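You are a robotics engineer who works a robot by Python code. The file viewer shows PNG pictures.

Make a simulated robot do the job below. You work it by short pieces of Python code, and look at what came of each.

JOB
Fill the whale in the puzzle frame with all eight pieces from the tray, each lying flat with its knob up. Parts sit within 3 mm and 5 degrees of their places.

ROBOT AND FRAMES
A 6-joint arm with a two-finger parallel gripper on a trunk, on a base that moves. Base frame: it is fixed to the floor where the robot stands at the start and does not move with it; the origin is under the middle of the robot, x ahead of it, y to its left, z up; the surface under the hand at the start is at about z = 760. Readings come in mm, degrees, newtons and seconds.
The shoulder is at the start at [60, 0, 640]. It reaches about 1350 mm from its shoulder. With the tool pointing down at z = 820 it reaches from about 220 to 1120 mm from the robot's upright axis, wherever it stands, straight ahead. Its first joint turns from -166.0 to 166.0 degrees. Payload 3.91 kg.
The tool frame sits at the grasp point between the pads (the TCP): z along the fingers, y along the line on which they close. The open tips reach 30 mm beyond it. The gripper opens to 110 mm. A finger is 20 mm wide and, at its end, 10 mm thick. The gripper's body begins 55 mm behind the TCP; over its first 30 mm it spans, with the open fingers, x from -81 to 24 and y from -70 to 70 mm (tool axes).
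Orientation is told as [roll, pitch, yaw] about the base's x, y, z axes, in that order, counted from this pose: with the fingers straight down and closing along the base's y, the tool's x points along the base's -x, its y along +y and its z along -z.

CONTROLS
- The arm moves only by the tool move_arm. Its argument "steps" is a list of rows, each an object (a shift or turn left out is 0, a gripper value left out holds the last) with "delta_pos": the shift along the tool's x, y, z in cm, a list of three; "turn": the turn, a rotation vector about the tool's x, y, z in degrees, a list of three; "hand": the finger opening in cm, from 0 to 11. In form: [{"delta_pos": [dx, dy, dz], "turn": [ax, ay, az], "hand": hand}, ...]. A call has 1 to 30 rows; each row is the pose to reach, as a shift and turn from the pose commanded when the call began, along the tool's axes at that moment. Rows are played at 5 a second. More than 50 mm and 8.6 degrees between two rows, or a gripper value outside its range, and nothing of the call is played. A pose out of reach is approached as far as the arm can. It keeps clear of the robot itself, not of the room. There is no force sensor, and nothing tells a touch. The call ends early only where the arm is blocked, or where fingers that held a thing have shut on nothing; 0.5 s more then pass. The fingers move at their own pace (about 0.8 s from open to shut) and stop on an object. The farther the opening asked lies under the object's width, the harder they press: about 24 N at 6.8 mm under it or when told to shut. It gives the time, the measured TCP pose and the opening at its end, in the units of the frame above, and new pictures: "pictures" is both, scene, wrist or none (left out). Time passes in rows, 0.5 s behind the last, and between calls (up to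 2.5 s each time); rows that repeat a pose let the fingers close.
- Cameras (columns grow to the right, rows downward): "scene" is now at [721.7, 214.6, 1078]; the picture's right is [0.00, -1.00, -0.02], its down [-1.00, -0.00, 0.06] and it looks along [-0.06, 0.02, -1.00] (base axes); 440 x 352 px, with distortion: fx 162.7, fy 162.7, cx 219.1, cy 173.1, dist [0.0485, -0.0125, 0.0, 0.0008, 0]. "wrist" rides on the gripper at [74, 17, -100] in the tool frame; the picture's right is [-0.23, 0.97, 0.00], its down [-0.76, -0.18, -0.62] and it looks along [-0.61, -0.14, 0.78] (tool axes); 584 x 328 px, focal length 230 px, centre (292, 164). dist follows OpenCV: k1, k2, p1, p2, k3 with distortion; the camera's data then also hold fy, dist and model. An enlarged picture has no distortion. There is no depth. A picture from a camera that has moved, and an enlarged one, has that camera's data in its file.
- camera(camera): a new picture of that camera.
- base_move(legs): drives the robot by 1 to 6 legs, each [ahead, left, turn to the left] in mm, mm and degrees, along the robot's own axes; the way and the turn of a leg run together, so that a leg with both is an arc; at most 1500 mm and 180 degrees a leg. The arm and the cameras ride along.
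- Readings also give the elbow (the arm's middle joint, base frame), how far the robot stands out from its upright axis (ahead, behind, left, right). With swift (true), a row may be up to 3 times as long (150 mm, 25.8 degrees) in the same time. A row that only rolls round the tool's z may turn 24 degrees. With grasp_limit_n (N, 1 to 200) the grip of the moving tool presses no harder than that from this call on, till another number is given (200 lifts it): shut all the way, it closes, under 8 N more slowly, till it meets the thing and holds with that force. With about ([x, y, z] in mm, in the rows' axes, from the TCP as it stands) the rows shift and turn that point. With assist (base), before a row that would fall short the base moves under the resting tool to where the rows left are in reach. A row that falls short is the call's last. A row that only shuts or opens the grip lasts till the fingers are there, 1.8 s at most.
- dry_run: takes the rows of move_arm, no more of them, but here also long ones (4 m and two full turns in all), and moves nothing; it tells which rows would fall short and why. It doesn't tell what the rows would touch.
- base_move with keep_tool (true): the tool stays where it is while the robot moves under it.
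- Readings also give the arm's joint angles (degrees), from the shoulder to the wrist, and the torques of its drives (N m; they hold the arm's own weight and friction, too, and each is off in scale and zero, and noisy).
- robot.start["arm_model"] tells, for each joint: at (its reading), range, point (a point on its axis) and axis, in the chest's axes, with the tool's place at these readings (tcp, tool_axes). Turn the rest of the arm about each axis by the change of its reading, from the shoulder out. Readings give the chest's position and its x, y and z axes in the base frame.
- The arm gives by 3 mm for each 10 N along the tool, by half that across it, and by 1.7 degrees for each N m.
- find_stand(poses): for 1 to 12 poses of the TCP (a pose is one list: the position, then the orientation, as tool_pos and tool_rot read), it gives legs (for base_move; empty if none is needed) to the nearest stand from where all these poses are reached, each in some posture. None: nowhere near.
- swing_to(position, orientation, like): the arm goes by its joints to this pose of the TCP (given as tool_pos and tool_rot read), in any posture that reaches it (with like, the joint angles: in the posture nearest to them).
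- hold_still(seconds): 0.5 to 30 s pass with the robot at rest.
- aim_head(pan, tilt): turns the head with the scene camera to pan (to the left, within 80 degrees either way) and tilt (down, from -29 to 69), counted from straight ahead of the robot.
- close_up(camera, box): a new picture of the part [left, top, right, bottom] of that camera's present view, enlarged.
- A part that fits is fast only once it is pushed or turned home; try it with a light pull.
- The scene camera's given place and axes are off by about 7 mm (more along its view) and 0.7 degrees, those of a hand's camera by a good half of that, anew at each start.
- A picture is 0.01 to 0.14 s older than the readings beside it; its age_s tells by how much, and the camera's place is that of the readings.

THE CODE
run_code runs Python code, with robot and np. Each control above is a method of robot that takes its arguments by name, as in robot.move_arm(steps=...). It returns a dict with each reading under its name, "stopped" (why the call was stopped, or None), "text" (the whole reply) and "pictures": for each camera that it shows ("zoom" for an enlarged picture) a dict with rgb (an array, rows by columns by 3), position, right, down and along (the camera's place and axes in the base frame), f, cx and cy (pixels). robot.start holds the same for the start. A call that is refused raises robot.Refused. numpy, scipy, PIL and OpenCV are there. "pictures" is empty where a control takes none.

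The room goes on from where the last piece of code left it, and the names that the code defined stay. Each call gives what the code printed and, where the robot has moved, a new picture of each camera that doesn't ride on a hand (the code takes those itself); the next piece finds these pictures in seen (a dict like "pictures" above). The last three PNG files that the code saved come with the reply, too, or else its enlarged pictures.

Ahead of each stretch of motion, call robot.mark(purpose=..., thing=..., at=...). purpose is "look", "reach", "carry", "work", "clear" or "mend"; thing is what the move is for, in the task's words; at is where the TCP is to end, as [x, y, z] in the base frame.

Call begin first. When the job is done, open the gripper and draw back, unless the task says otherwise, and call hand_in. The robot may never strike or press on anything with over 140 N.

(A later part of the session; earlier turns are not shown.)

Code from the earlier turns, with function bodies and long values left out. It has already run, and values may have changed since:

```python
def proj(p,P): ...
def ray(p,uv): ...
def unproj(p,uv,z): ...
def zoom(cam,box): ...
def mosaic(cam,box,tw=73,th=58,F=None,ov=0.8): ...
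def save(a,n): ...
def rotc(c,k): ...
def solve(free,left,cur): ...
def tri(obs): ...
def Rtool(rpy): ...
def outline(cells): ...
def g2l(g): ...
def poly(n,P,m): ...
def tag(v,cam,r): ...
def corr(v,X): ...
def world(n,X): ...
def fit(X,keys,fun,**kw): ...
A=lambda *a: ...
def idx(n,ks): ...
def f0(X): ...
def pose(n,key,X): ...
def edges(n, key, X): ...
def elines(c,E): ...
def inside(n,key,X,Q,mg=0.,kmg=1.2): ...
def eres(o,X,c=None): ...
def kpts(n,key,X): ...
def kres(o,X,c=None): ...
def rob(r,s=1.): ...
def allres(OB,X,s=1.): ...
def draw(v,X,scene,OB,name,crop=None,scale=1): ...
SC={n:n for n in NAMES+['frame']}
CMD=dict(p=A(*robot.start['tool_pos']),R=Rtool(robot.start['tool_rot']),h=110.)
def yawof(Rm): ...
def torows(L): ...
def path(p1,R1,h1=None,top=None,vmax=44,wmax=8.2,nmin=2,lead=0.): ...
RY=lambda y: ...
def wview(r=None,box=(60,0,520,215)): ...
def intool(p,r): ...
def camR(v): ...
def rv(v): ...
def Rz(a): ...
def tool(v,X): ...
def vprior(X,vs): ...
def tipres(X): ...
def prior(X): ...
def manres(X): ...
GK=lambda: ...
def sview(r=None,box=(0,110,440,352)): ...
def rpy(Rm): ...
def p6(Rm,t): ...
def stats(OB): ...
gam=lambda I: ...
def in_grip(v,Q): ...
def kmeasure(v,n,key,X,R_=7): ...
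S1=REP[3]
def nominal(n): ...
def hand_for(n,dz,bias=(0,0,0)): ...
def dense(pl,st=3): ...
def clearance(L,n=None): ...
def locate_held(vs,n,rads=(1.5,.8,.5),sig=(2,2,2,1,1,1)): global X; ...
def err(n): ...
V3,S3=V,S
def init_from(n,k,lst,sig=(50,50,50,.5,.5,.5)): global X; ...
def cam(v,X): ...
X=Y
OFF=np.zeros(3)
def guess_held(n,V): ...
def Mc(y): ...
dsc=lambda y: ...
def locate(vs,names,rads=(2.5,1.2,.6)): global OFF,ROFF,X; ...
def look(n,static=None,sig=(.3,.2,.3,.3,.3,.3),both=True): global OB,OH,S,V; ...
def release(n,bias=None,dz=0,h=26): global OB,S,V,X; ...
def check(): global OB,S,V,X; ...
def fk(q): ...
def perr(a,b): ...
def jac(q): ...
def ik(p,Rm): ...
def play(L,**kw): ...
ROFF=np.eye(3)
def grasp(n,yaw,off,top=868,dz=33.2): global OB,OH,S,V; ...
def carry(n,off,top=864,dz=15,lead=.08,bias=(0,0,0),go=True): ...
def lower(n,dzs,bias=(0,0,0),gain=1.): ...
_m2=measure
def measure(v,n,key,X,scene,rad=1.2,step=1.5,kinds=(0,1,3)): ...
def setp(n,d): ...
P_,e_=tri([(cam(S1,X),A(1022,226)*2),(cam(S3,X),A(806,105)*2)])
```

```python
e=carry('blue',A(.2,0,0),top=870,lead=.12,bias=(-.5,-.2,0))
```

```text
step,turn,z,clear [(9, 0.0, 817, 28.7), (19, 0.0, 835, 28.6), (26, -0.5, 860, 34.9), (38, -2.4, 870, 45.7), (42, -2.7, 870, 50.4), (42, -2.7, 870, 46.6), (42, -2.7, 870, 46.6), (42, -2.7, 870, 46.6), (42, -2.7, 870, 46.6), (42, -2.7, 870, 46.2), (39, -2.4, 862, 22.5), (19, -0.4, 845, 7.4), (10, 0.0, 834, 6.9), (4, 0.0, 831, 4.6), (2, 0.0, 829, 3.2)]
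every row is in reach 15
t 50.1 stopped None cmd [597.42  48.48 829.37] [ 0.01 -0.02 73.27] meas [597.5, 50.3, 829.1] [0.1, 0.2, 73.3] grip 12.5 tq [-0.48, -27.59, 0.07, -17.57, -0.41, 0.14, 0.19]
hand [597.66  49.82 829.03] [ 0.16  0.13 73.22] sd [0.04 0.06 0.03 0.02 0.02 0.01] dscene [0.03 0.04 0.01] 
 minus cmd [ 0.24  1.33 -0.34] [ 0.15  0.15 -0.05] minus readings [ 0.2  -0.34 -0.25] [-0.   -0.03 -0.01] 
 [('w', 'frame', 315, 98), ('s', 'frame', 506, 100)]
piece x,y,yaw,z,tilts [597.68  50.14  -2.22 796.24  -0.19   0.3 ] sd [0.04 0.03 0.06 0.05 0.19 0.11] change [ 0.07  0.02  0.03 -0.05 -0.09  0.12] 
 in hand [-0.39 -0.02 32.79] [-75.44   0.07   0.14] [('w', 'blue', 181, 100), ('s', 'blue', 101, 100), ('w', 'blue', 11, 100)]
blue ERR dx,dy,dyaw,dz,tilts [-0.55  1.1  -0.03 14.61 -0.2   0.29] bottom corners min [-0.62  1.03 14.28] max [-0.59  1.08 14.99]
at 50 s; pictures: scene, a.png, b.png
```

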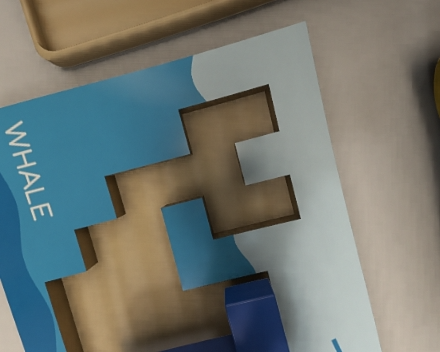

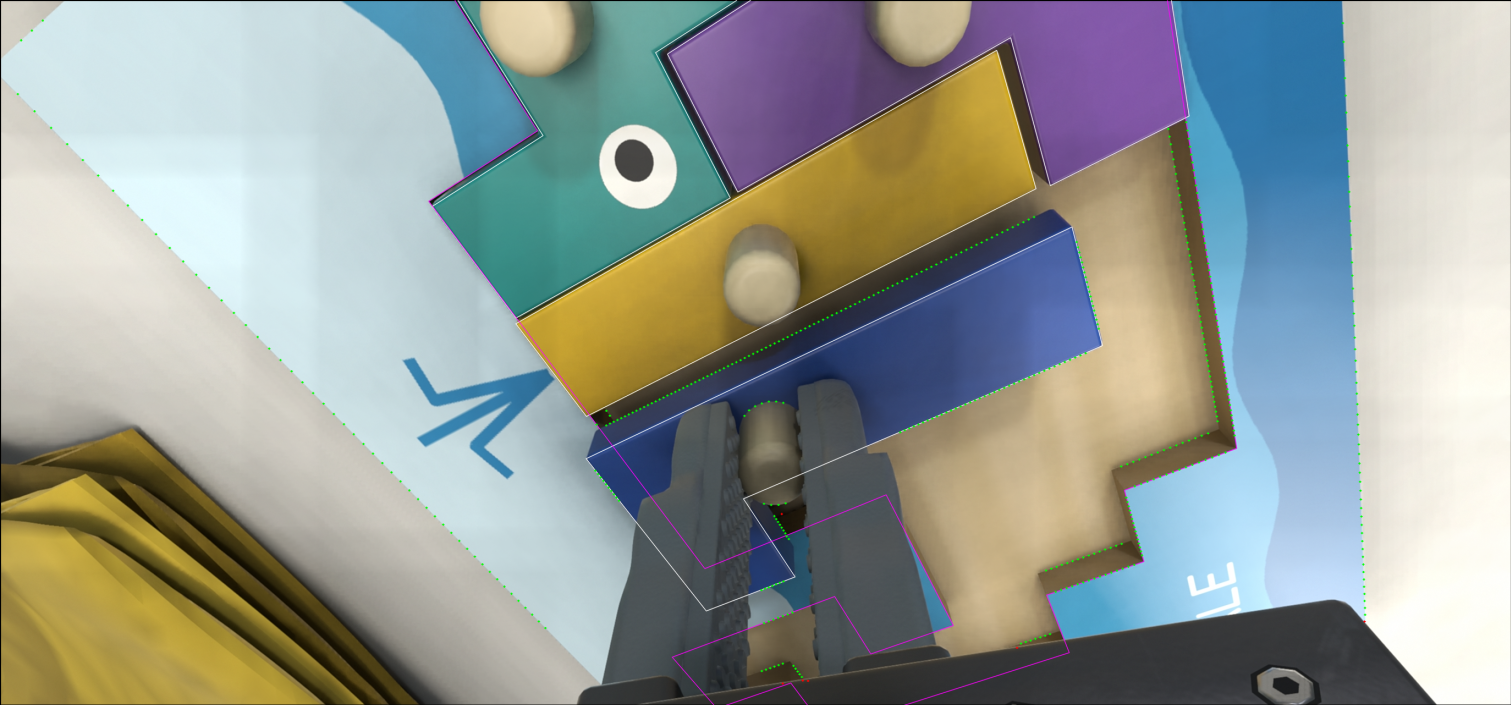

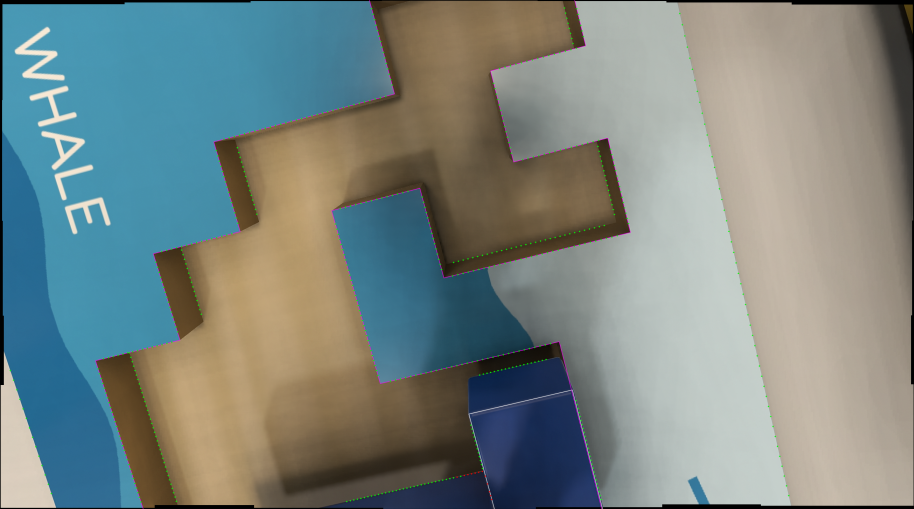

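```python
play(lower('blue',[13.5,11.5,8.5],(-.3,-.4,.1))+lower('blue',[5,1.8,0],(.4,-.8,.15)));e=look('blue',both=False)
```

```text
t 52.3 stopped None cmd [598.36  46.59 814.75] [ 0.01 -0.02 73.45] meas [597.5, 47.1, 814.8] [0.1, 0.1, 73.3] grip 12.5 tq [-0.85, -27.74, 0.23, -16.41, -0.41, 0.25, 0.25]
hand [598.19  47.25 814.51] [ 0.13  0.09 73.22] sd [0.04 0.06 0.03 0.03 0.02 0.02] dscene [0.02 0.04 0.02] 
 minus cmd [-0.17  0.66 -0.25] [ 0.11  0.11 -0.23] minus readings [ 0.15 -0.04 -0.42] [-0.01  0.02 -0.04] 
 [('w', 'frame', 214, 100), ('s', 'frame', 426, 100)]
piece x,y,yaw,z,tilts [598.24  47.62  -2.2  781.79   0.03   0.16] sd [0.06 0.05 0.1  0.06 0.22 0.14] change [ 0.01  0.03  0.02  0.08  0.19 -0.1 ] 
 in hand [-0.42 -0.02 32.71] [-75.42   0.03  -0.07] [('w', 'blue', 84, 100), ('s', 'blue', 70, 90), ('w', 'blue', 11, 100)]
blue ERR dx,dy,dyaw,dz,tilts [ 0.11 -1.41 -0.    0.17  0.02  0.16] bottom corners min [ 0.08 -1.4   0.05] max [ 0.08 -1.4   0.35]
at 52 s; pictures: scene, a.png
```

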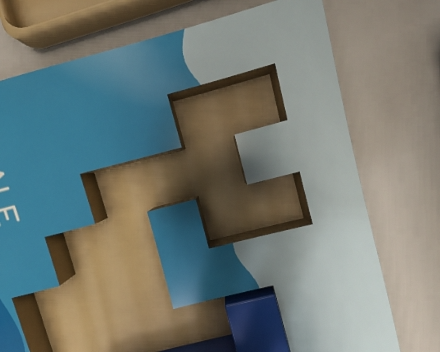

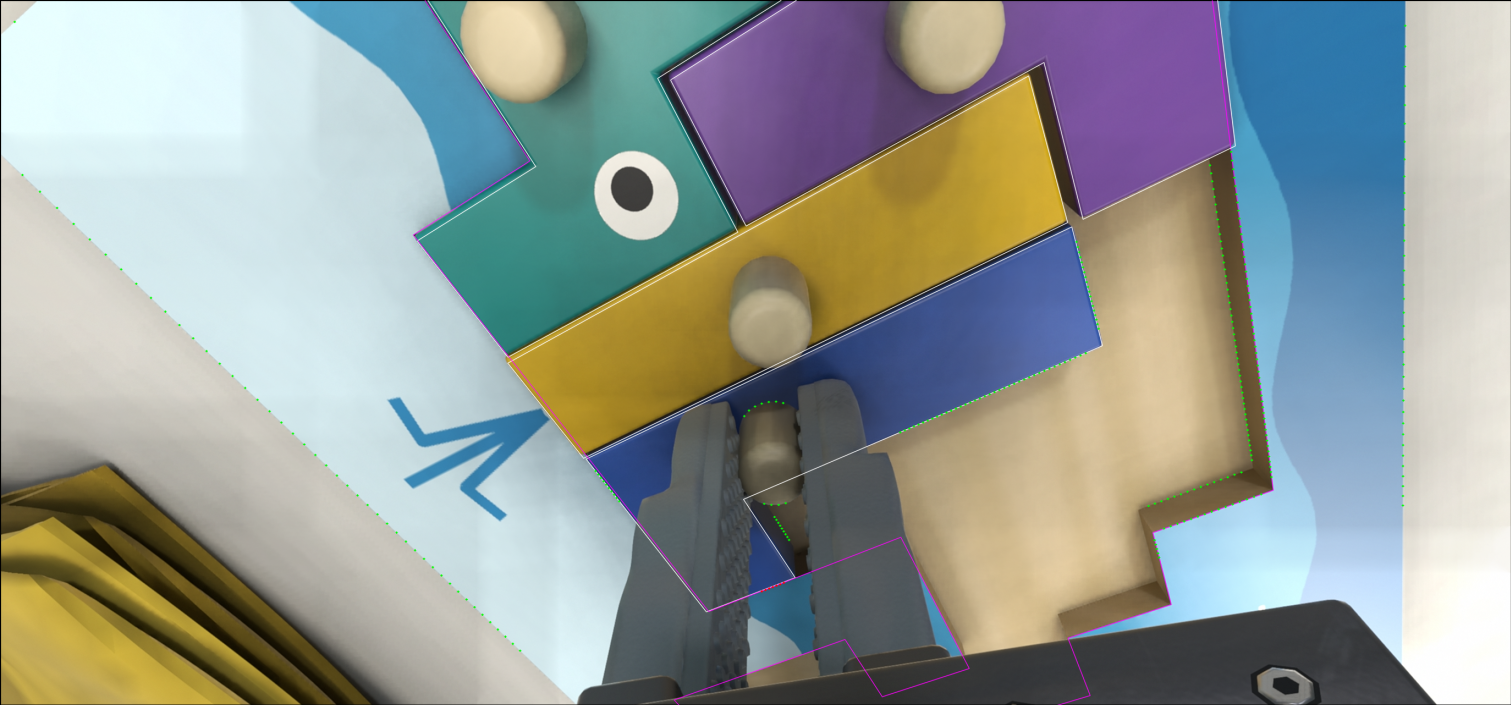

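```python
release('blue')
import shutil;shutil.copy('a.png','c.png')
grasp('pink',55,A(0,.7,.4),dz=33.3)
```

```text
t 53.9 stopped None cmd [598.36  46.59 840.75] [ 0.01 -0.02 73.45] meas [597.4, 46.3, 840.3] [0.0, 0.1, 73.7] grip 26.4 tq [-1.11, -26.61, 0.08, -17.77, -0.54, 0.24, 0.26]
hand [597.61  47.06 840.82] [ 0.1   0.05 73.7 ] sd [0.05 0.05 0.03 0.02 0.02 0.01] dscene [0.03 0.04 0.02] 
 minus cmd [-0.74  0.46  0.07] [0.08 0.07 0.25] minus readings [0.33 0.01 0.09] [ 0.01 -0.01  0.05] 
 [('w', 'frame', 380, 98), ('s', 'frame', 544, 100)]
  moved [ 0.2  -0.53  0.44] sd [0.1  0.11 0.2 ] [('w', 'teal', 39, 76)]
teal ERR dx,dy,dyaw,dz,tilts [-0.06 -0.5   0.31  0.    0.    0.  ] bottom corners min [-0.27 -0.86  0.  ] max [ 0.01 -0.29  0.  ]
  moved [-0.   -0.55 -0.09] sd [0.04 0.08 0.24] [('w', 'yellow', 33, 100), ('s', 'yellow', 6, 100), ('w', 'yellow', 40, 95)]
yellow ERR dx,dy,dyaw,dz,tilts [ 0.58 -1.26  0.19  0.    0.    0.  ] bottom corners min [ 0.54 -1.42  0.  ] max [ 0.62 -1.09  0.  ]
  moved [ 0.04 -0.32 -0.05] sd [0.06 0.09 0.15] [('w', 'purple', 48, 100)]
purple ERR dx,dy,dyaw,dz,tilts [-0.53 -0.56  0.02  0.    0.    0.  ] bottom corners min [-0.55 -0.58  0.  ] max [-0.53 -0.55  0.  ]
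  moved [-0.06 -0.07 -0.05] sd [0.03 0.04 0.06] [('w', 'blue', 92, 89), ('s', 'blue', 129, 99), ('w', 'blue', 40, 100)]
blue ERR dx,dy,dyaw,dz,tilts [ 0.05 -1.47 -0.05  0.    0.    0.  ] bottom corners min [ 0.04 -1.51  0.  ] max [ 0.09 -1.42  0.  ]
step,turn,z,clear [(10, -0.2, 850, 15.3), (26, -1.2, 861, 23.3), (41, -2.2, 868, 38.6), (42, -2.3, 868, 58.5), (42, -2.3, 868, 58.8), (42, -2.3, 868, 58.8), (42, -2.3, 868, 59.9), (42, -2.3, 868, 59.6), (42, -2.3, 867, 44.2), (29, -1.1, 846, 24.9), (19, -0.0, 827, 10.5), (12, 0.0, 815, 8.7), (6, 0.0, 809, 3.9), (2, 0.0, 808, 2.5)]
every row is in reach
t 57.4 stopped None cmd [604.09 385.18 807.6 ] [ 0.  0. 55.] meas [602.9, 385.8, 806.3] [-0.3, -0.2, 55.2] grip 12.6 tq [-0.44, -43.49, 0.27, -16.95, -0.53, 0.05, 0.31]
hand [602.9  386.36 807.45] [-0.3  -0.26 55.12] sd [0.09 0.08 0.11 0.04 0.06 0.03] dscene [-0.   -0.03 -0.03] 
 minus cmd [-1.18  1.18 -0.15] [-0.3  -0.26  0.12] minus readings [ 0.29 -0.24  0.26] [-0.02 -0.04 -0.06] 
 [('w', 'red', 111, 93), ('s', 'green', 105, 100), ('s', 'red', 5, 100), ('w', 'red', 40, 92), ('s', 'green', 39, 100)]
knob was at [-0.13 -1.08 32.75]
piece x,y,yaw,z,tilts [603.41 386.84 -11.19 774.79   0.11   0.28] sd [0.07 0.04 0.09 0.08 0.23 0.18] change [0.13 0.4  0.08 0.1  0.11 0.28] 
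 in hand [-0.53  0.02 32.66] [-66.31   0.59   0.33] [('w', 'pink', 94, 100), ('s', 'pink', 72, 86), ('w', 'pink', 12, 100)]
at 57 s; pictures: scene, c.png, a.png, b.png
```

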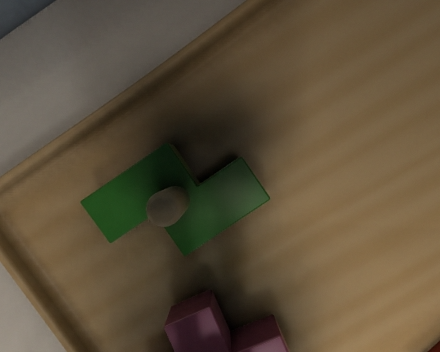

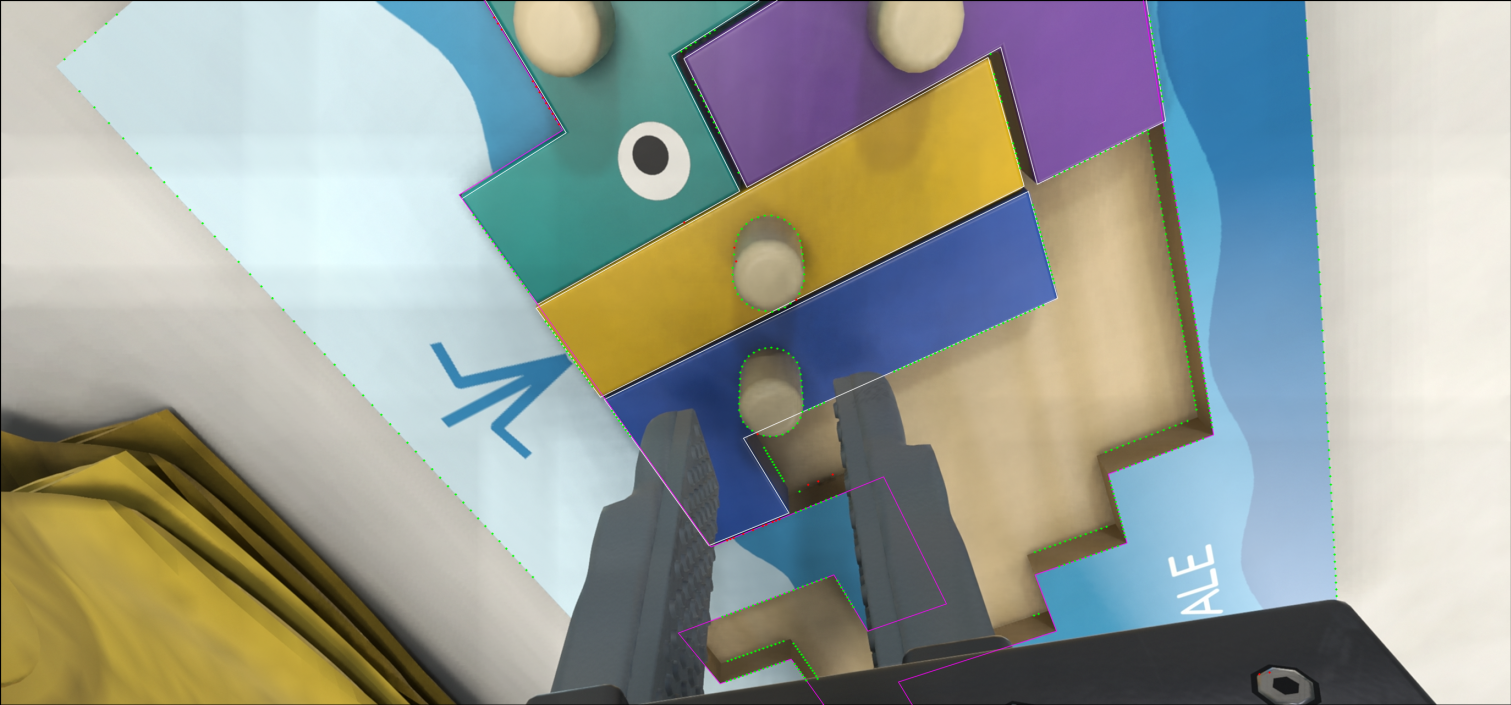

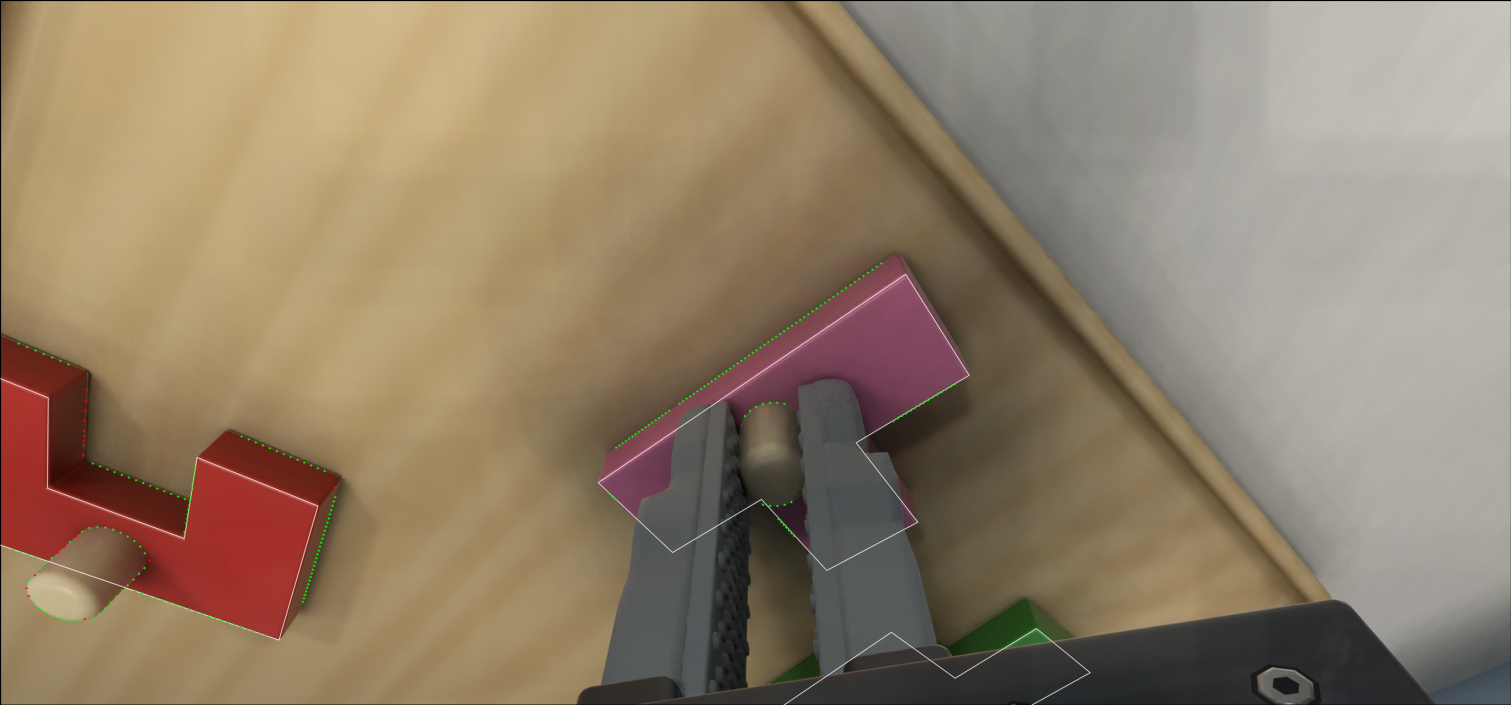

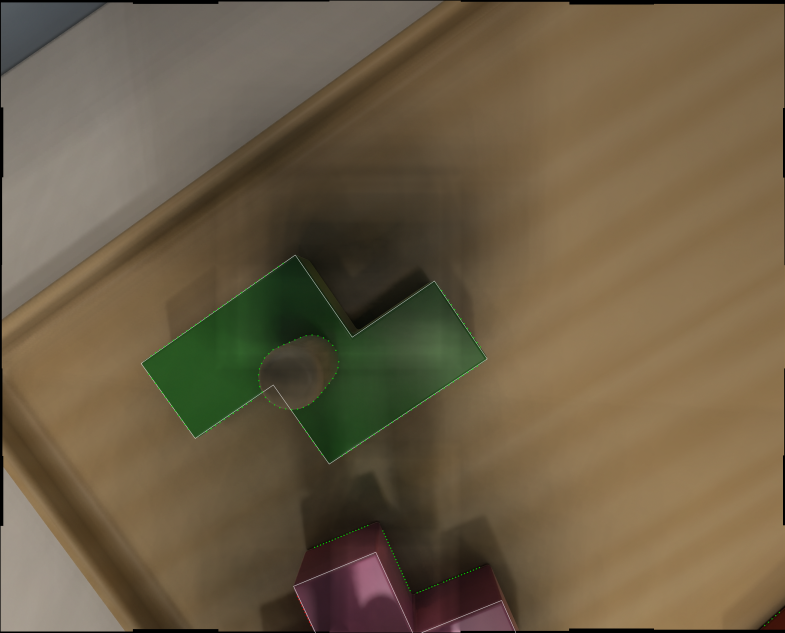

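```python
e=carry('pink',A(.1,.5,-.3),bias=(.05,-.3,0))
```

```text
step,turn,z,clear [(10, 0.0, 817, 27.9), (19, -0.2, 836, 28.1), (31, -5.4, 859, 40.8), (32, -8.0, 864, 69.2), (32, -8.0, 864, 67.4), (32, -8.0, 864, 44.9), (32, -8.0, 864, 40.3), (32, -8.0, 864, 40.4), (32, -8.0, 864, 40.4), (32, -8.0, 864, 40.5), (32, -8.0, 864, 40.6), (32, -8.0, 861, 34.8), (20, -3.1, 845, 18.9), (11, -0.0, 835, 8.3), (4, 0.0, 831, 4.9), (2, 0.0, 830, 3.4)]
every row is in reach 16
t 61.1 stopped None cmd [520.66  77.79 829.58] [ -0.59  -0.33 -25.88] meas [518.8, 77.9, 829.1] [-0.2, -0.3, -25.7] grip 12.6 tq [-1.03, -19.04, 0.31, -17.23, -0.66, 0.09, 0.26]
hand [520.    77.34 829.25] [ -0.25  -0.42 -25.57] sd [0.03 0.04 0.05 0.02 0.03 0.01] dscene [-0.04  0.06  0.08] 
 minus cmd [-0.67 -0.45 -0.33] [ 0.34 -0.08  0.31] minus readings [ 0.08  0.13 -0.15] [-0.05 -0.07  0.05] 
 [('w', 'frame', 464, 99), ('s', 'frame', 372, 99)]
piece x,y,yaw,z,tilts [520.55  76.84 -91.85 796.61   0.21  -0.31] sd [0.06 0.07 0.11 0.08 0.21 0.23] change [-0.1  -0.06  0.03  0.02 -0.05 -0.09] 
 in hand [-0.47 -0.07 32.64] [-66.28   0.58   0.23] [('w', 'pink', 34, 100), ('s', 'pink', 66, 84), ('w', 'pink', 12, 83)]
pink ERR dx,dy,dyaw,dz,tilts [-0.65 -1.18  0.35 14.99  0.22 -0.3 ] bottom corners min [-0.82 -1.21 14.77] max [-0.35 -0.9  15.24]
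at 61 s; pictures: scene, a.png, b.png
```

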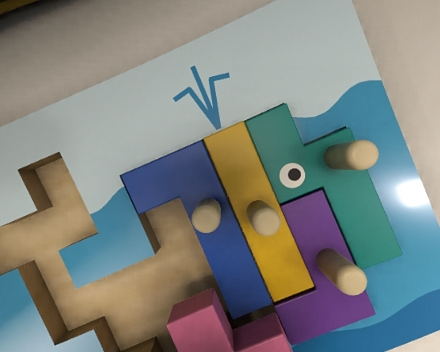

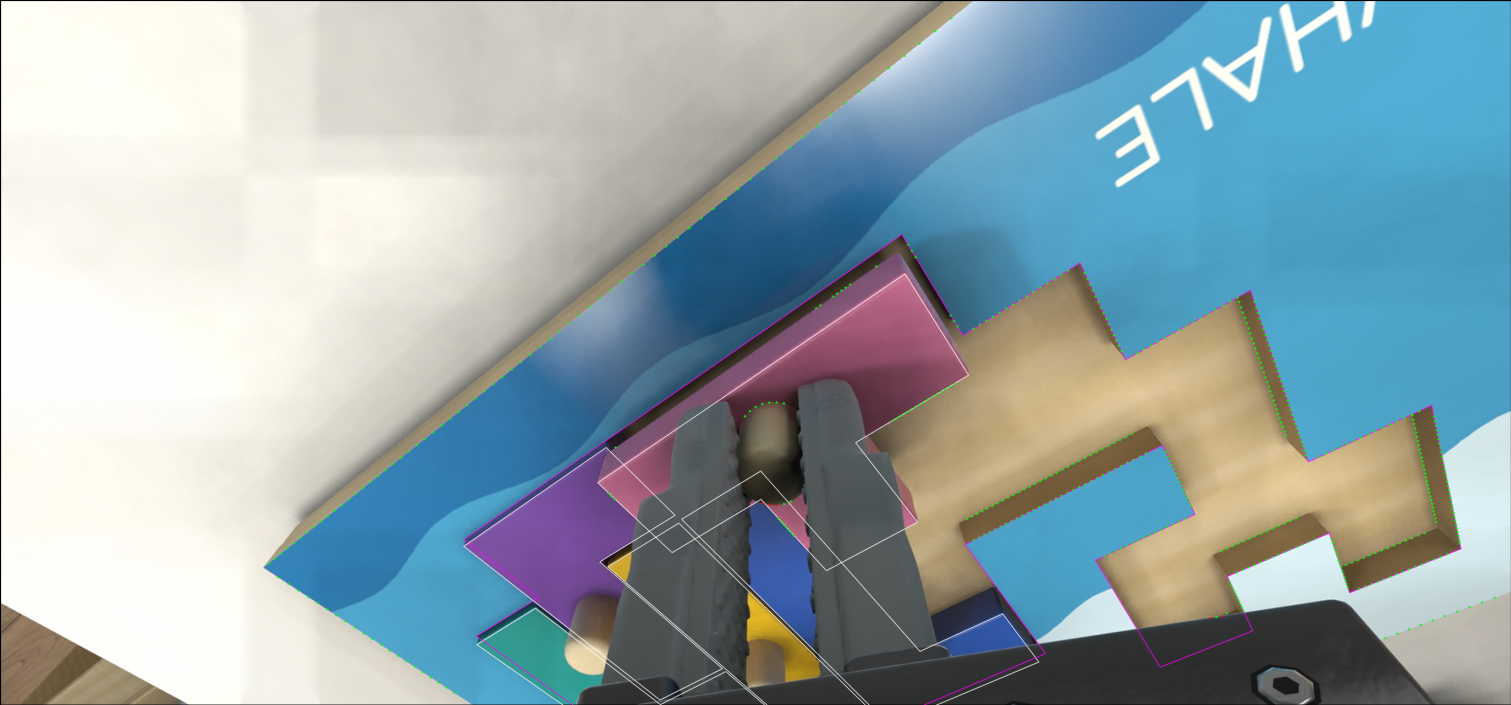

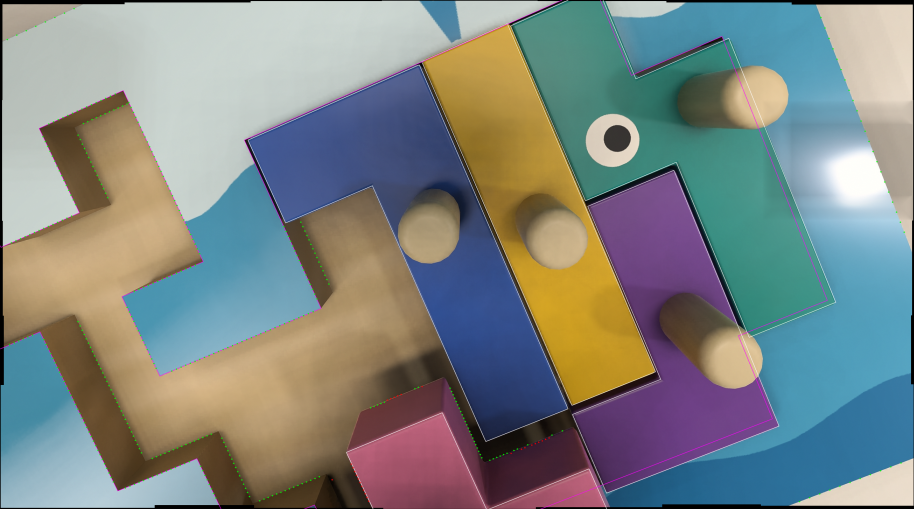

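```python
def lower(n,dzs,bias=(0,0,0),reg=.5):
    Rp,tp=pose(n,SC[n],X);Rn,tn=nominal(n);Rf=Rz(X['frame'][2])
    e=p6(Rf.T@Rp@Rn.T@Rf,Rf.T@(tp-Rp[:,2]*12+[0,0,12]-tn))
    d=A(*bias)-e[:3]+reg*A(OFF[0]-.05,OFF[1]-.35,p6(ROFF,np.zeros(3))[2])
    return [(CMD['p']+Rf@A(d[0],d[1],dz-e[3]),Rz(d[2])@CMD['R'],0) for dz in dzs]
play(lower('pink',[13.8,12,9,6],(.1,-.35,0))+lower('pink',[2.5,0],(-.35,-.7,0)));e=look('pink',both=False)
```

```text
t 62.7 stopped None cmd [520.54  77.83 814.59] [ -0.59  -0.33 -26.07] meas [519.0, 77.7, 813.9] [-0.2, -0.4, -26.0] grip 12.6 tq [-0.23, -18.14, 0.26, -16.05, -0.58, 0.14, 0.26]
hand [520.09  78.77 814.33] [ -0.25  -0.39 -26.01] sd [0.03 0.05 0.06 0.02 0.03 0.02] dscene [-0.07  0.06  0.05] 
 minus cmd [-0.45  0.93 -0.26] [ 0.33 -0.05  0.07] minus readings [-0.05  1.18 -0.1 ] [-0.02 -0.02 -0.  ] 
 [('w', 'frame', 299, 98), ('s', 'frame', 217, 99)]
piece x,y,yaw,z,tilts [520.7   78.27 -92.17 781.69   0.12  -0.36] sd [0.06 0.1  0.15 0.1  0.25 0.25] change [ 0.08  0.01  0.11 -0.01 -0.1  -0.08] 
 in hand [-0.54 -0.03 32.64] [-66.17   0.52   0.12] [('w', 'pink', 23, 100), ('s', 'pink', 30, 100), ('w', 'pink', 12, 91)]
pink ERR dx,dy,dyaw,dz,tilts [-0.55  0.25  0.02  0.07  0.13 -0.35] bottom corners min [-0.49  0.28 -0.1 ] max [-0.46  0.3   0.33]
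at 63 s; pictures: scene, a.png
```

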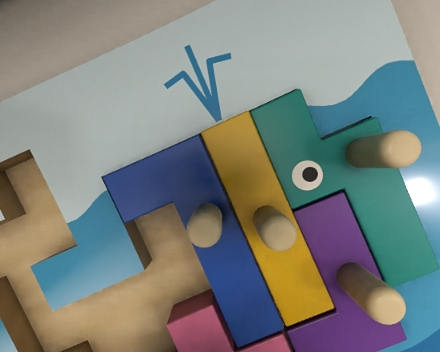

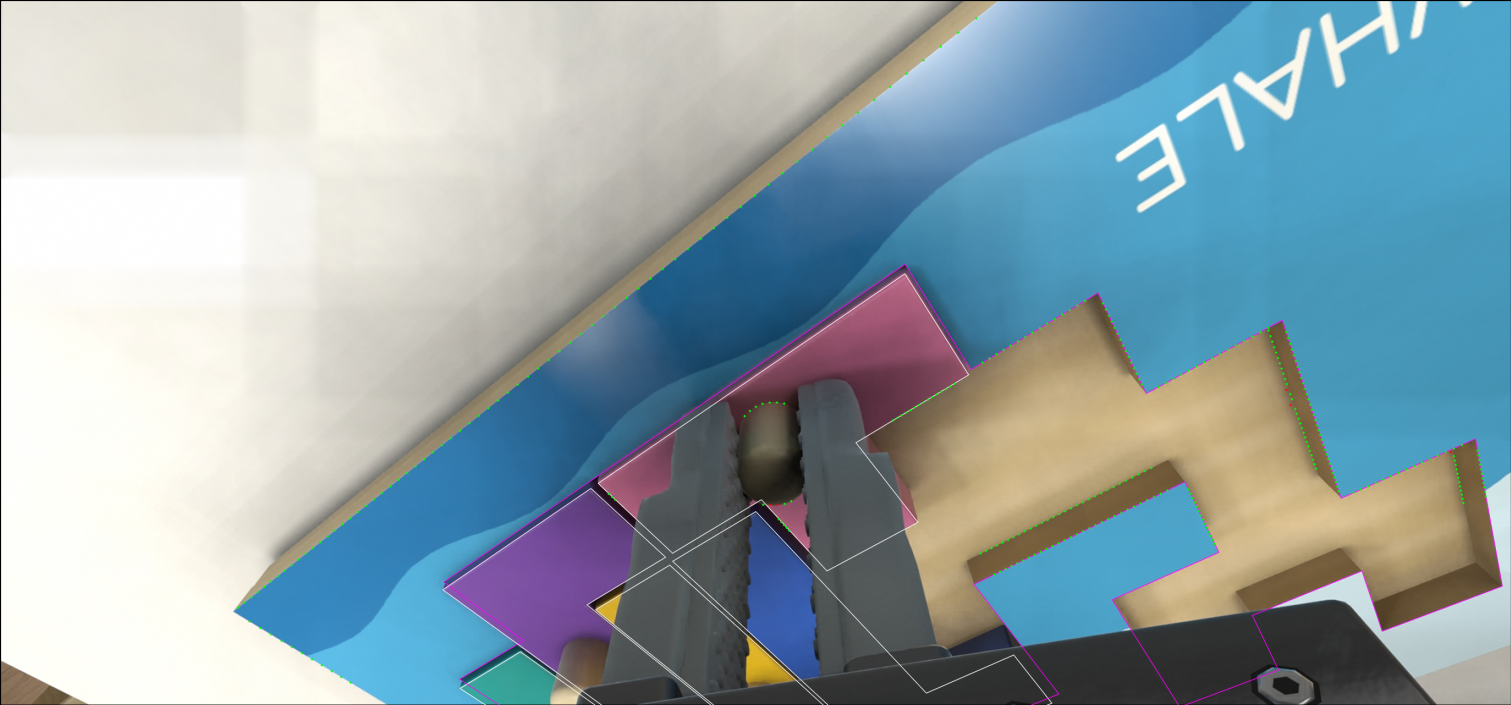

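```python
play(lower('pink',[.15],(-.45,-.9,0),reg=0))
Rn,tn=nominal('pink');X[SC['pink']]=p6(Rn,tn+[-.5,-.8,0])
release('pink');shutil.copy('a.png','c.png')
grasp('green',-25,A(-.5,.9,.2),dz=33.2)
```

```text
t 63.2 stopped None cmd [520.52  76.65 814.67] [ -0.59  -0.33 -26.09] meas [520.4, 78.2, 814.8] [-0.3, -0.3, -26.0] grip 12.6 tq [0.31, -16.74, 0.35, -15.45, -0.91, 0.31, 0.18]
t 64.8 stopped None cmd [520.52  76.65 840.67] [ -0.59  -0.33 -26.09] meas [519.5, 77.1, 839.1] [-0.3, -0.3, -26.0] grip 25.7 tq [-0.91, -18.29, 0.36, -17.82, -0.67, 0.19, 0.28]
hand [519.4   76.79 838.94] [ -0.25  -0.33 -26.04] sd [0.03 0.05 0.06 0.02 0.03 0.01] dscene [-0.03  0.08  0.05] 
 minus cmd [-1.12  0.14 -1.73] [0.33 0.01 0.06] minus readings [-0.    0.08  0.01] [-0.04  0.02 -0.02] 
 [('w', 'frame', 473, 99), ('s', 'frame', 437, 100)]
  moved [-0.21 -0.21 -0.3 ] sd [0.04 0.03 0.06] [('w', 'teal', 3, 100), ('s', 'teal', 116, 100), ('s', 'teal', 40, 97)]
teal ERR dx,dy,dyaw,dz,tilts [-0.26 -0.72  0.02  0.    0.    0.  ] bottom corners min [-0.27 -0.74  0.  ] max [-0.25 -0.71  0.  ]
  moved [-0.01 -0.13 -0.12] sd [0.04 0.05 0.18] [('w', 'yellow', 8, 100), ('s', 'yellow', 36, 100), ('w', 'yellow', 35, 91), ('s', 'yellow', 39, 100)]
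yellow ERR dx,dy,dyaw,dz,tilts [ 0.58 -1.39  0.06  0.    0.    0.  ] bottom corners min [ 0.56 -1.45  0.  ] max [ 0.59 -1.33  0.  ]
  moved [-0.11 -0.05 -0.17] sd [0.03 0.05 0.09] [('w', 'pink', 20, 100), ('s', 'pink', 88, 93), ('w', 'pink', 40, 100)]
pink ERR dx,dy,dyaw,dz,tilts [-0.58 -0.88 -0.17  0.    0.    0.  ] bottom corners min [-0.69 -0.99  0.  ] max [-0.46 -0.84  0.  ]
  moved [-0.11 -0.09 -0.11] sd [0.05 0.03 0.08] [('w', 'purple', 19, 100), ('s', 'purple', 100, 98), ('s', 'purple', 40, 100)]
purple ERR dx,dy,dyaw,dz,tilts [-0.64 -0.66 -0.09  0.    0.    0.  ] bottom corners min [-0.66 -0.73  0.  ] max [-0.58 -0.6   0.  ]
  moved [ 0.02  0.02 -0.04] sd [0.03 0.03 0.06] [('w', 'blue', 37, 100), ('s', 'blue', 152, 100), ('w', 'blue', 15, 93), ('s', 'blue', 39, 100)]
blue ERR dx,dy,dyaw,dz,tilts [ 0.07 -1.45 -0.09  0.    0.    0.  ] bottom corners min [ 0.05 -1.51  0.  ] max [ 0.13 -1.36  0.  ]
step,turn,z,clear [(10, 0.0, 849, 15.1), (26, 0.1, 860, 21.9), (40, 0.1, 867, 32.3), (41, 0.1, 868, 55.7), (41, 0.1, 868, 58.6), (41, 0.1, 868, 58.9), (41, 0.1, 868, 62.4), (41, 0.1, 868, 84.1), (41, 0.1, 868, 78.1), (41, 0.1, 868, 53.5), (40, 0.1, 866, 42.9), (29, 0.1, 845, 24.3), (18, 0.0, 827, 10.3), (12, 0.0, 815, 8.5), (6, 0.0, 809, 4.0), (2, 0.0, 808, 2.5)]
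every row is in reach
t 68.8 stopped None cmd [639.72 473.51 807.7 ] [  0.   0. -25.] meas [639.5, 474.3, 808.0] [0.3, -0.3, -25.2] grip 12.6 tq [-1.66, -52.8, 0.2, -16.88, -0.57, 0.16, 0.31]
hand [639.86 473.62 808.29] [  0.36  -0.35 -25.1 ] sd [0.21 0.3  0.31 0.07 0.08 0.07] dscene [-0.01 -0.01  0.  ] 
 minus cmd [0.14 0.11 0.59] [ 0.36 -0.35 -0.1 ] minus readings [ 0.32  0.04 -0.05] [ 0.02 -0.01  0.04] 
 [('s', 'red', 19, 100)]
knob was at [ 1.12  0.24 33.58]
piece x,y,yaw,z,tilts [639.48 474.01  -0.71 774.85  -0.02  -0.09] sd [0.06 0.05 0.1  0.09 0.3  0.25] change [ 0.41 -0.1  -0.22  0.16 -0.02 -0.09] 
 in hand [ 0.71 -0.02 33.43] [24.39 -0.35  0.26] [('w', 'green', 48, 97), ('s', 'green', 61, 75), ('w', 'green', 13, 100)]
at 69 s; pictures: scene, c.png, a.png, b.png
```

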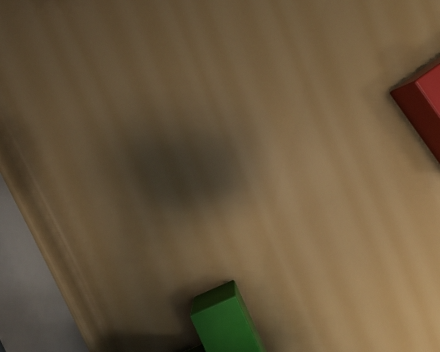

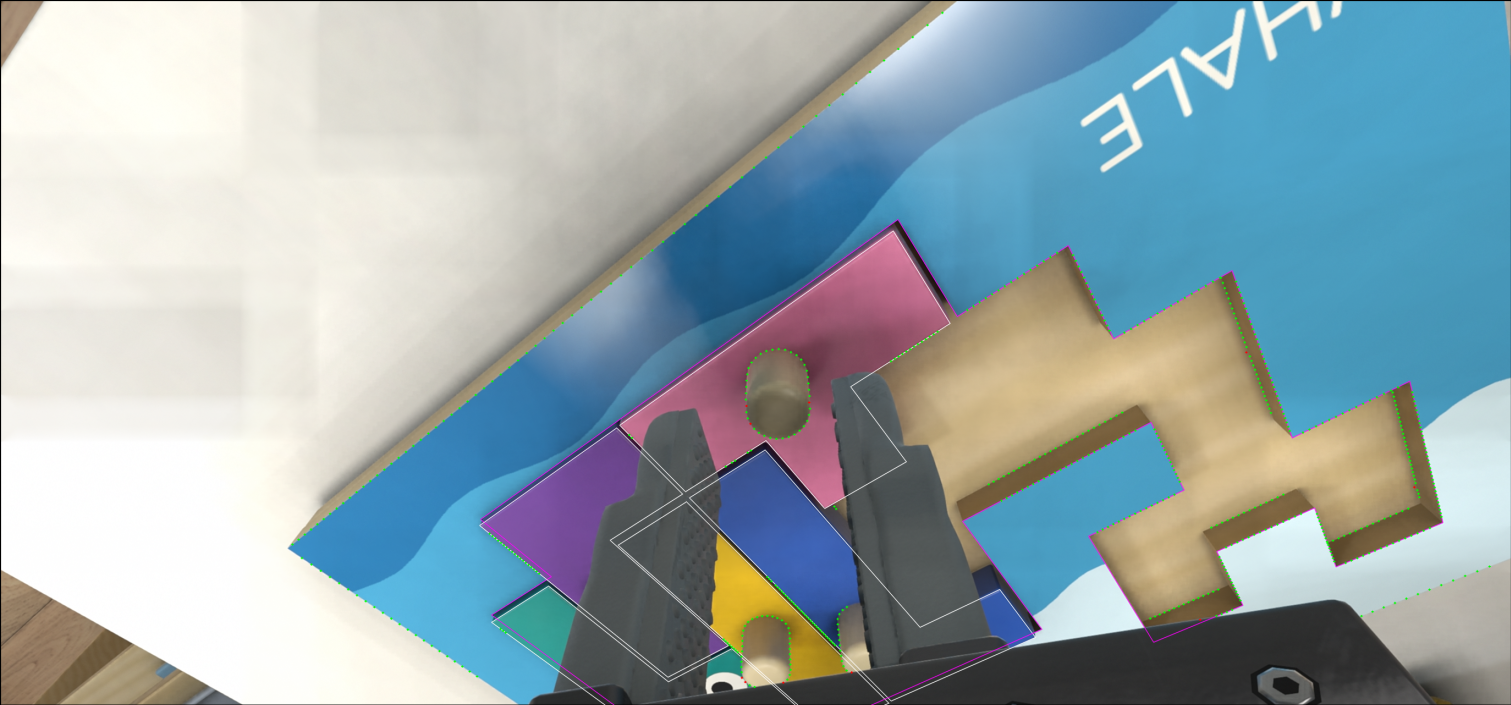

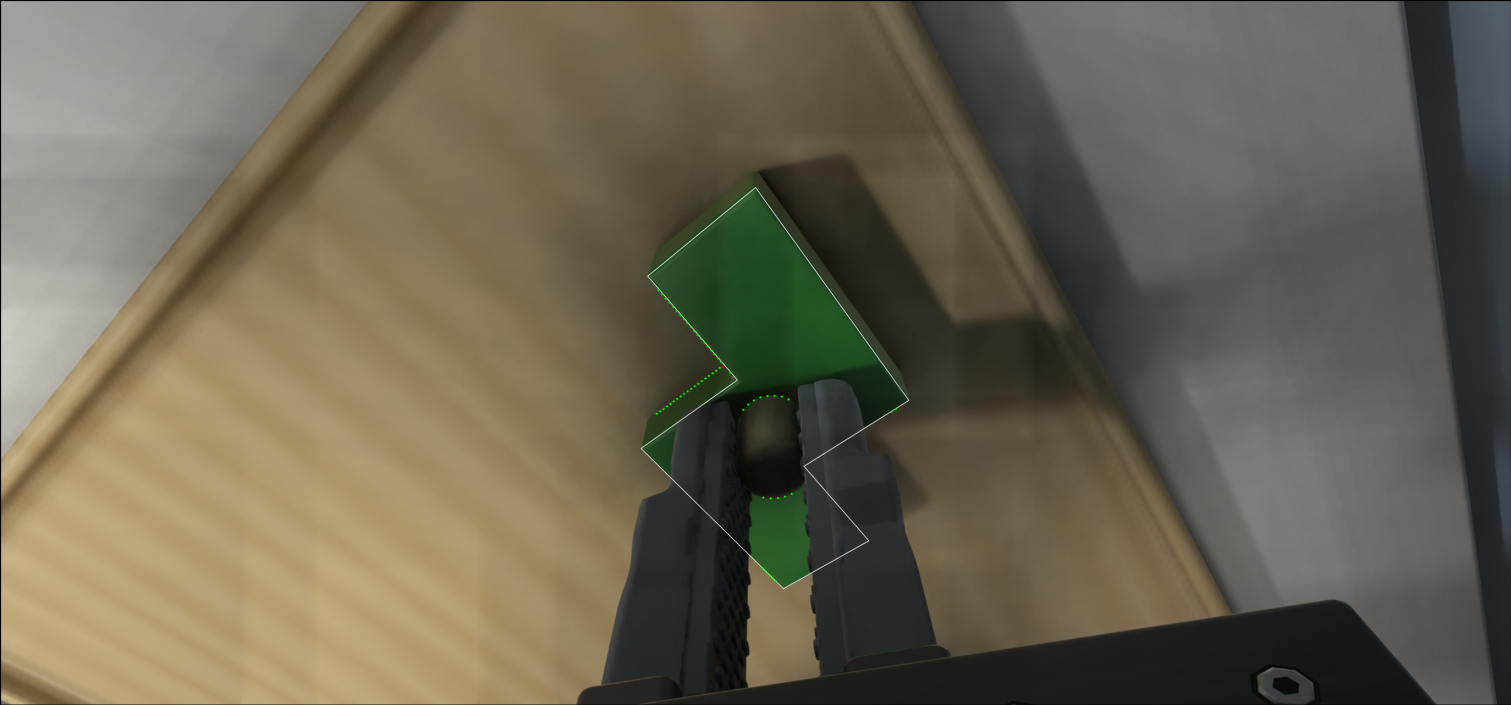

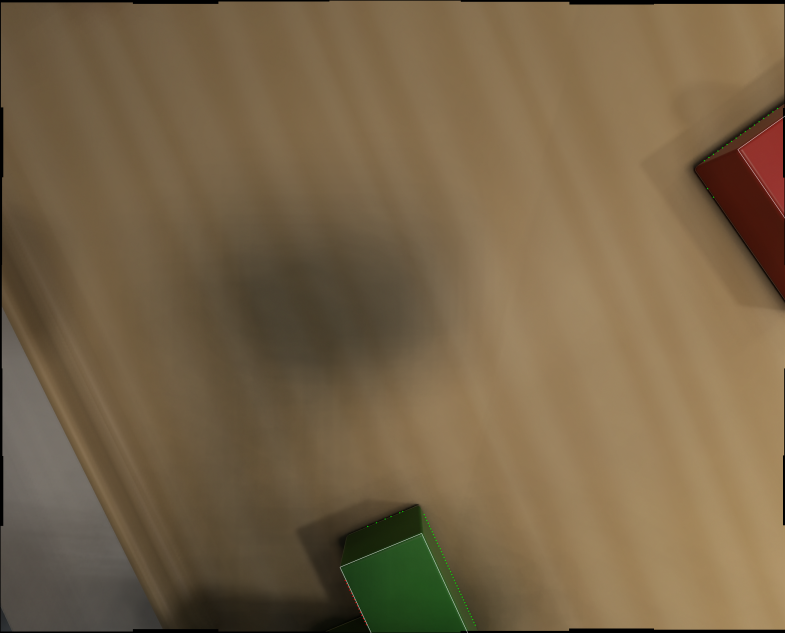

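```python
e=carry('green',A(-.2,.3,-.4),top=866,bias=(-.35,-.45,0))
```

```text
step,turn,z,clear [(9, 0.0, 817, 122.4), (18, -0.0, 835, 122.3), (29, -0.1, 857, 111.1), (39, -0.2, 866, 83.4), (41, -0.2, 866, 58.8), (41, -0.2, 866, 54.2), (41, -0.2, 866, 56.3), (41, -0.2, 866, 44.3), (41, -0.2, 866, 41.8), (41, -0.2, 866, 41.8), (41, -0.2, 866, 41.8), (40, -0.2, 861, 25.4), (19, -0.0, 846, 7.8), (10, -0.0, 835, 7.3), (4, 0.0, 832, 5.0), (2, 0.0, 830, 3.6)]
every row is in reach 16
t 72.4 stopped None cmd [573.95  87.84 830.46] [  0.35  -0.26 -26.59] meas [572.7, 89.5, 829.5] [0.1, -0.3, -26.6] grip 12.6 tq [-0.99, -24.89, 0.23, -17.86, -0.57, 0.03, 0.29]
hand [573.29  88.66 830.77] [  0.2   -0.29 -26.71] sd [0.03 0.04 0.03 0.02 0.03 0.01] dscene [-0.09  0.03  0.11] 
 minus cmd [-0.66  0.82  0.31] [-0.14 -0.03 -0.13] minus readings [-0.37 -0.04  0.37] [-0.   -0.04  0.03] 
 [('w', 'frame', 487, 100), ('s', 'frame', 361, 100)]
piece x,y,yaw,z,tilts [572.81  88.99  -2.22 797.45  -0.04   0.01] sd [0.05 0.04 0.09 0.08 0.24 0.21] change [-0.04 -0.01  0.1   0.11  0.1  -0.03] 
 in hand [ 0.74 -0.04 33.32] [24.49 -0.24  0.28] [('w', 'green', 48, 100), ('s', 'green', 77, 90), ('w', 'green', 13, 100)]
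green ERR dx,dy,dyaw,dz,tilts [-0.89 -0.04 -0.03 15.82 -0.04  0.01] bottom corners min [-0.9  -0.06 15.8 ] max [-0.88 -0.03 15.84]
at 72 s; pictures: scene, a.png, b.png
```

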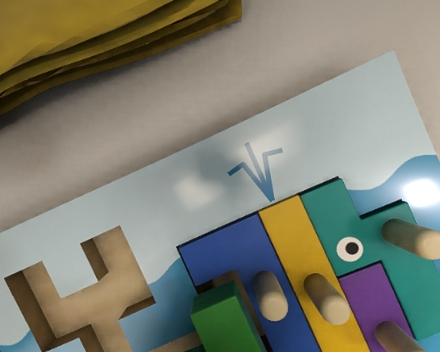

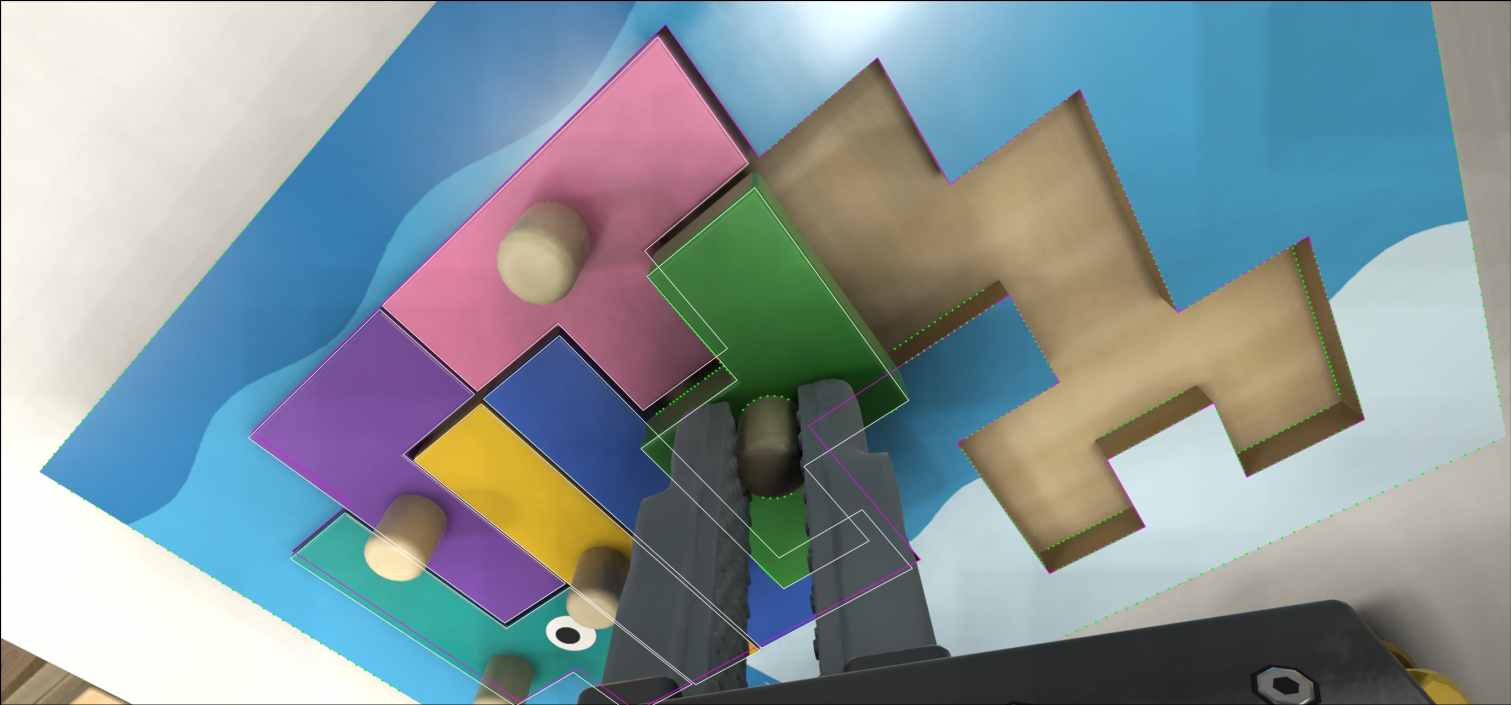

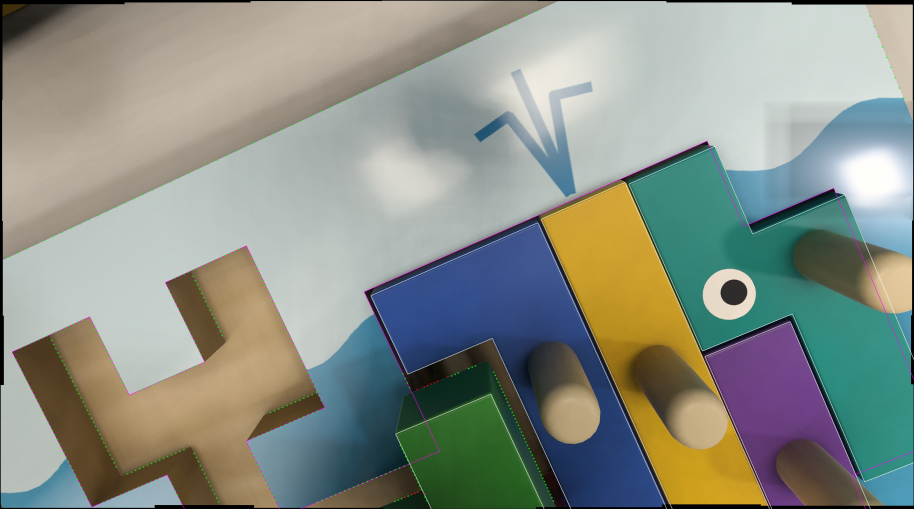

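```python
play(lower('green',[14,12,9,6],(-.3,-.5,-.1),reg=.4)+lower('green',[2.5,0],(-.2,-1.2,-.1),reg=.4));e=look('green',both=False)
```

```text
t 73.9 stopped None cmd [574.31  86.86 814.63] [  0.35  -0.26 -26.71] meas [574.4, 88.3, 815.0] [0.1, -0.3, -26.6] grip 12.6 tq [-0.62, -24.91, 0.37, -15.86, -0.72, 0.1, 0.25]
hand [573.91  88.03 814.9 ] [  0.21  -0.29 -26.71] sd [0.03 0.04 0.03 0.03 0.04 0.01] dscene [-0.03  0.04  0.06] 
 minus cmd [-0.41  1.17  0.27] [-0.14 -0.03 -0.  ] minus readings [-0.33 -0.01 -0.66] [ 0.02 -0.01  0.01] 
 [('w', 'frame', 374, 100), ('s', 'frame', 196, 100)]
piece x,y,yaw,z,tilts [573.43  88.32  -2.15 781.7   -0.05  -0.04] sd [0.14 0.06 0.12 0.14 0.27 0.25] change [-0.   -0.05  0.07  0.11 -0.02 -0.05] 
 in hand [ 0.72 -0.08 33.2 ] [24.56 -0.24  0.22] [('w', 'green', 21, 100), ('s', 'green', 16, 100), ('w', 'green', 13, 100)]
green ERR dx,dy,dyaw,dz,tilts [-0.25 -0.68  0.05  0.07 -0.05 -0.05] bottom corners min [-0.26 -0.73  0.02] max [-0.21 -0.66  0.13]
at 74 s; pictures: scene, a.png
```

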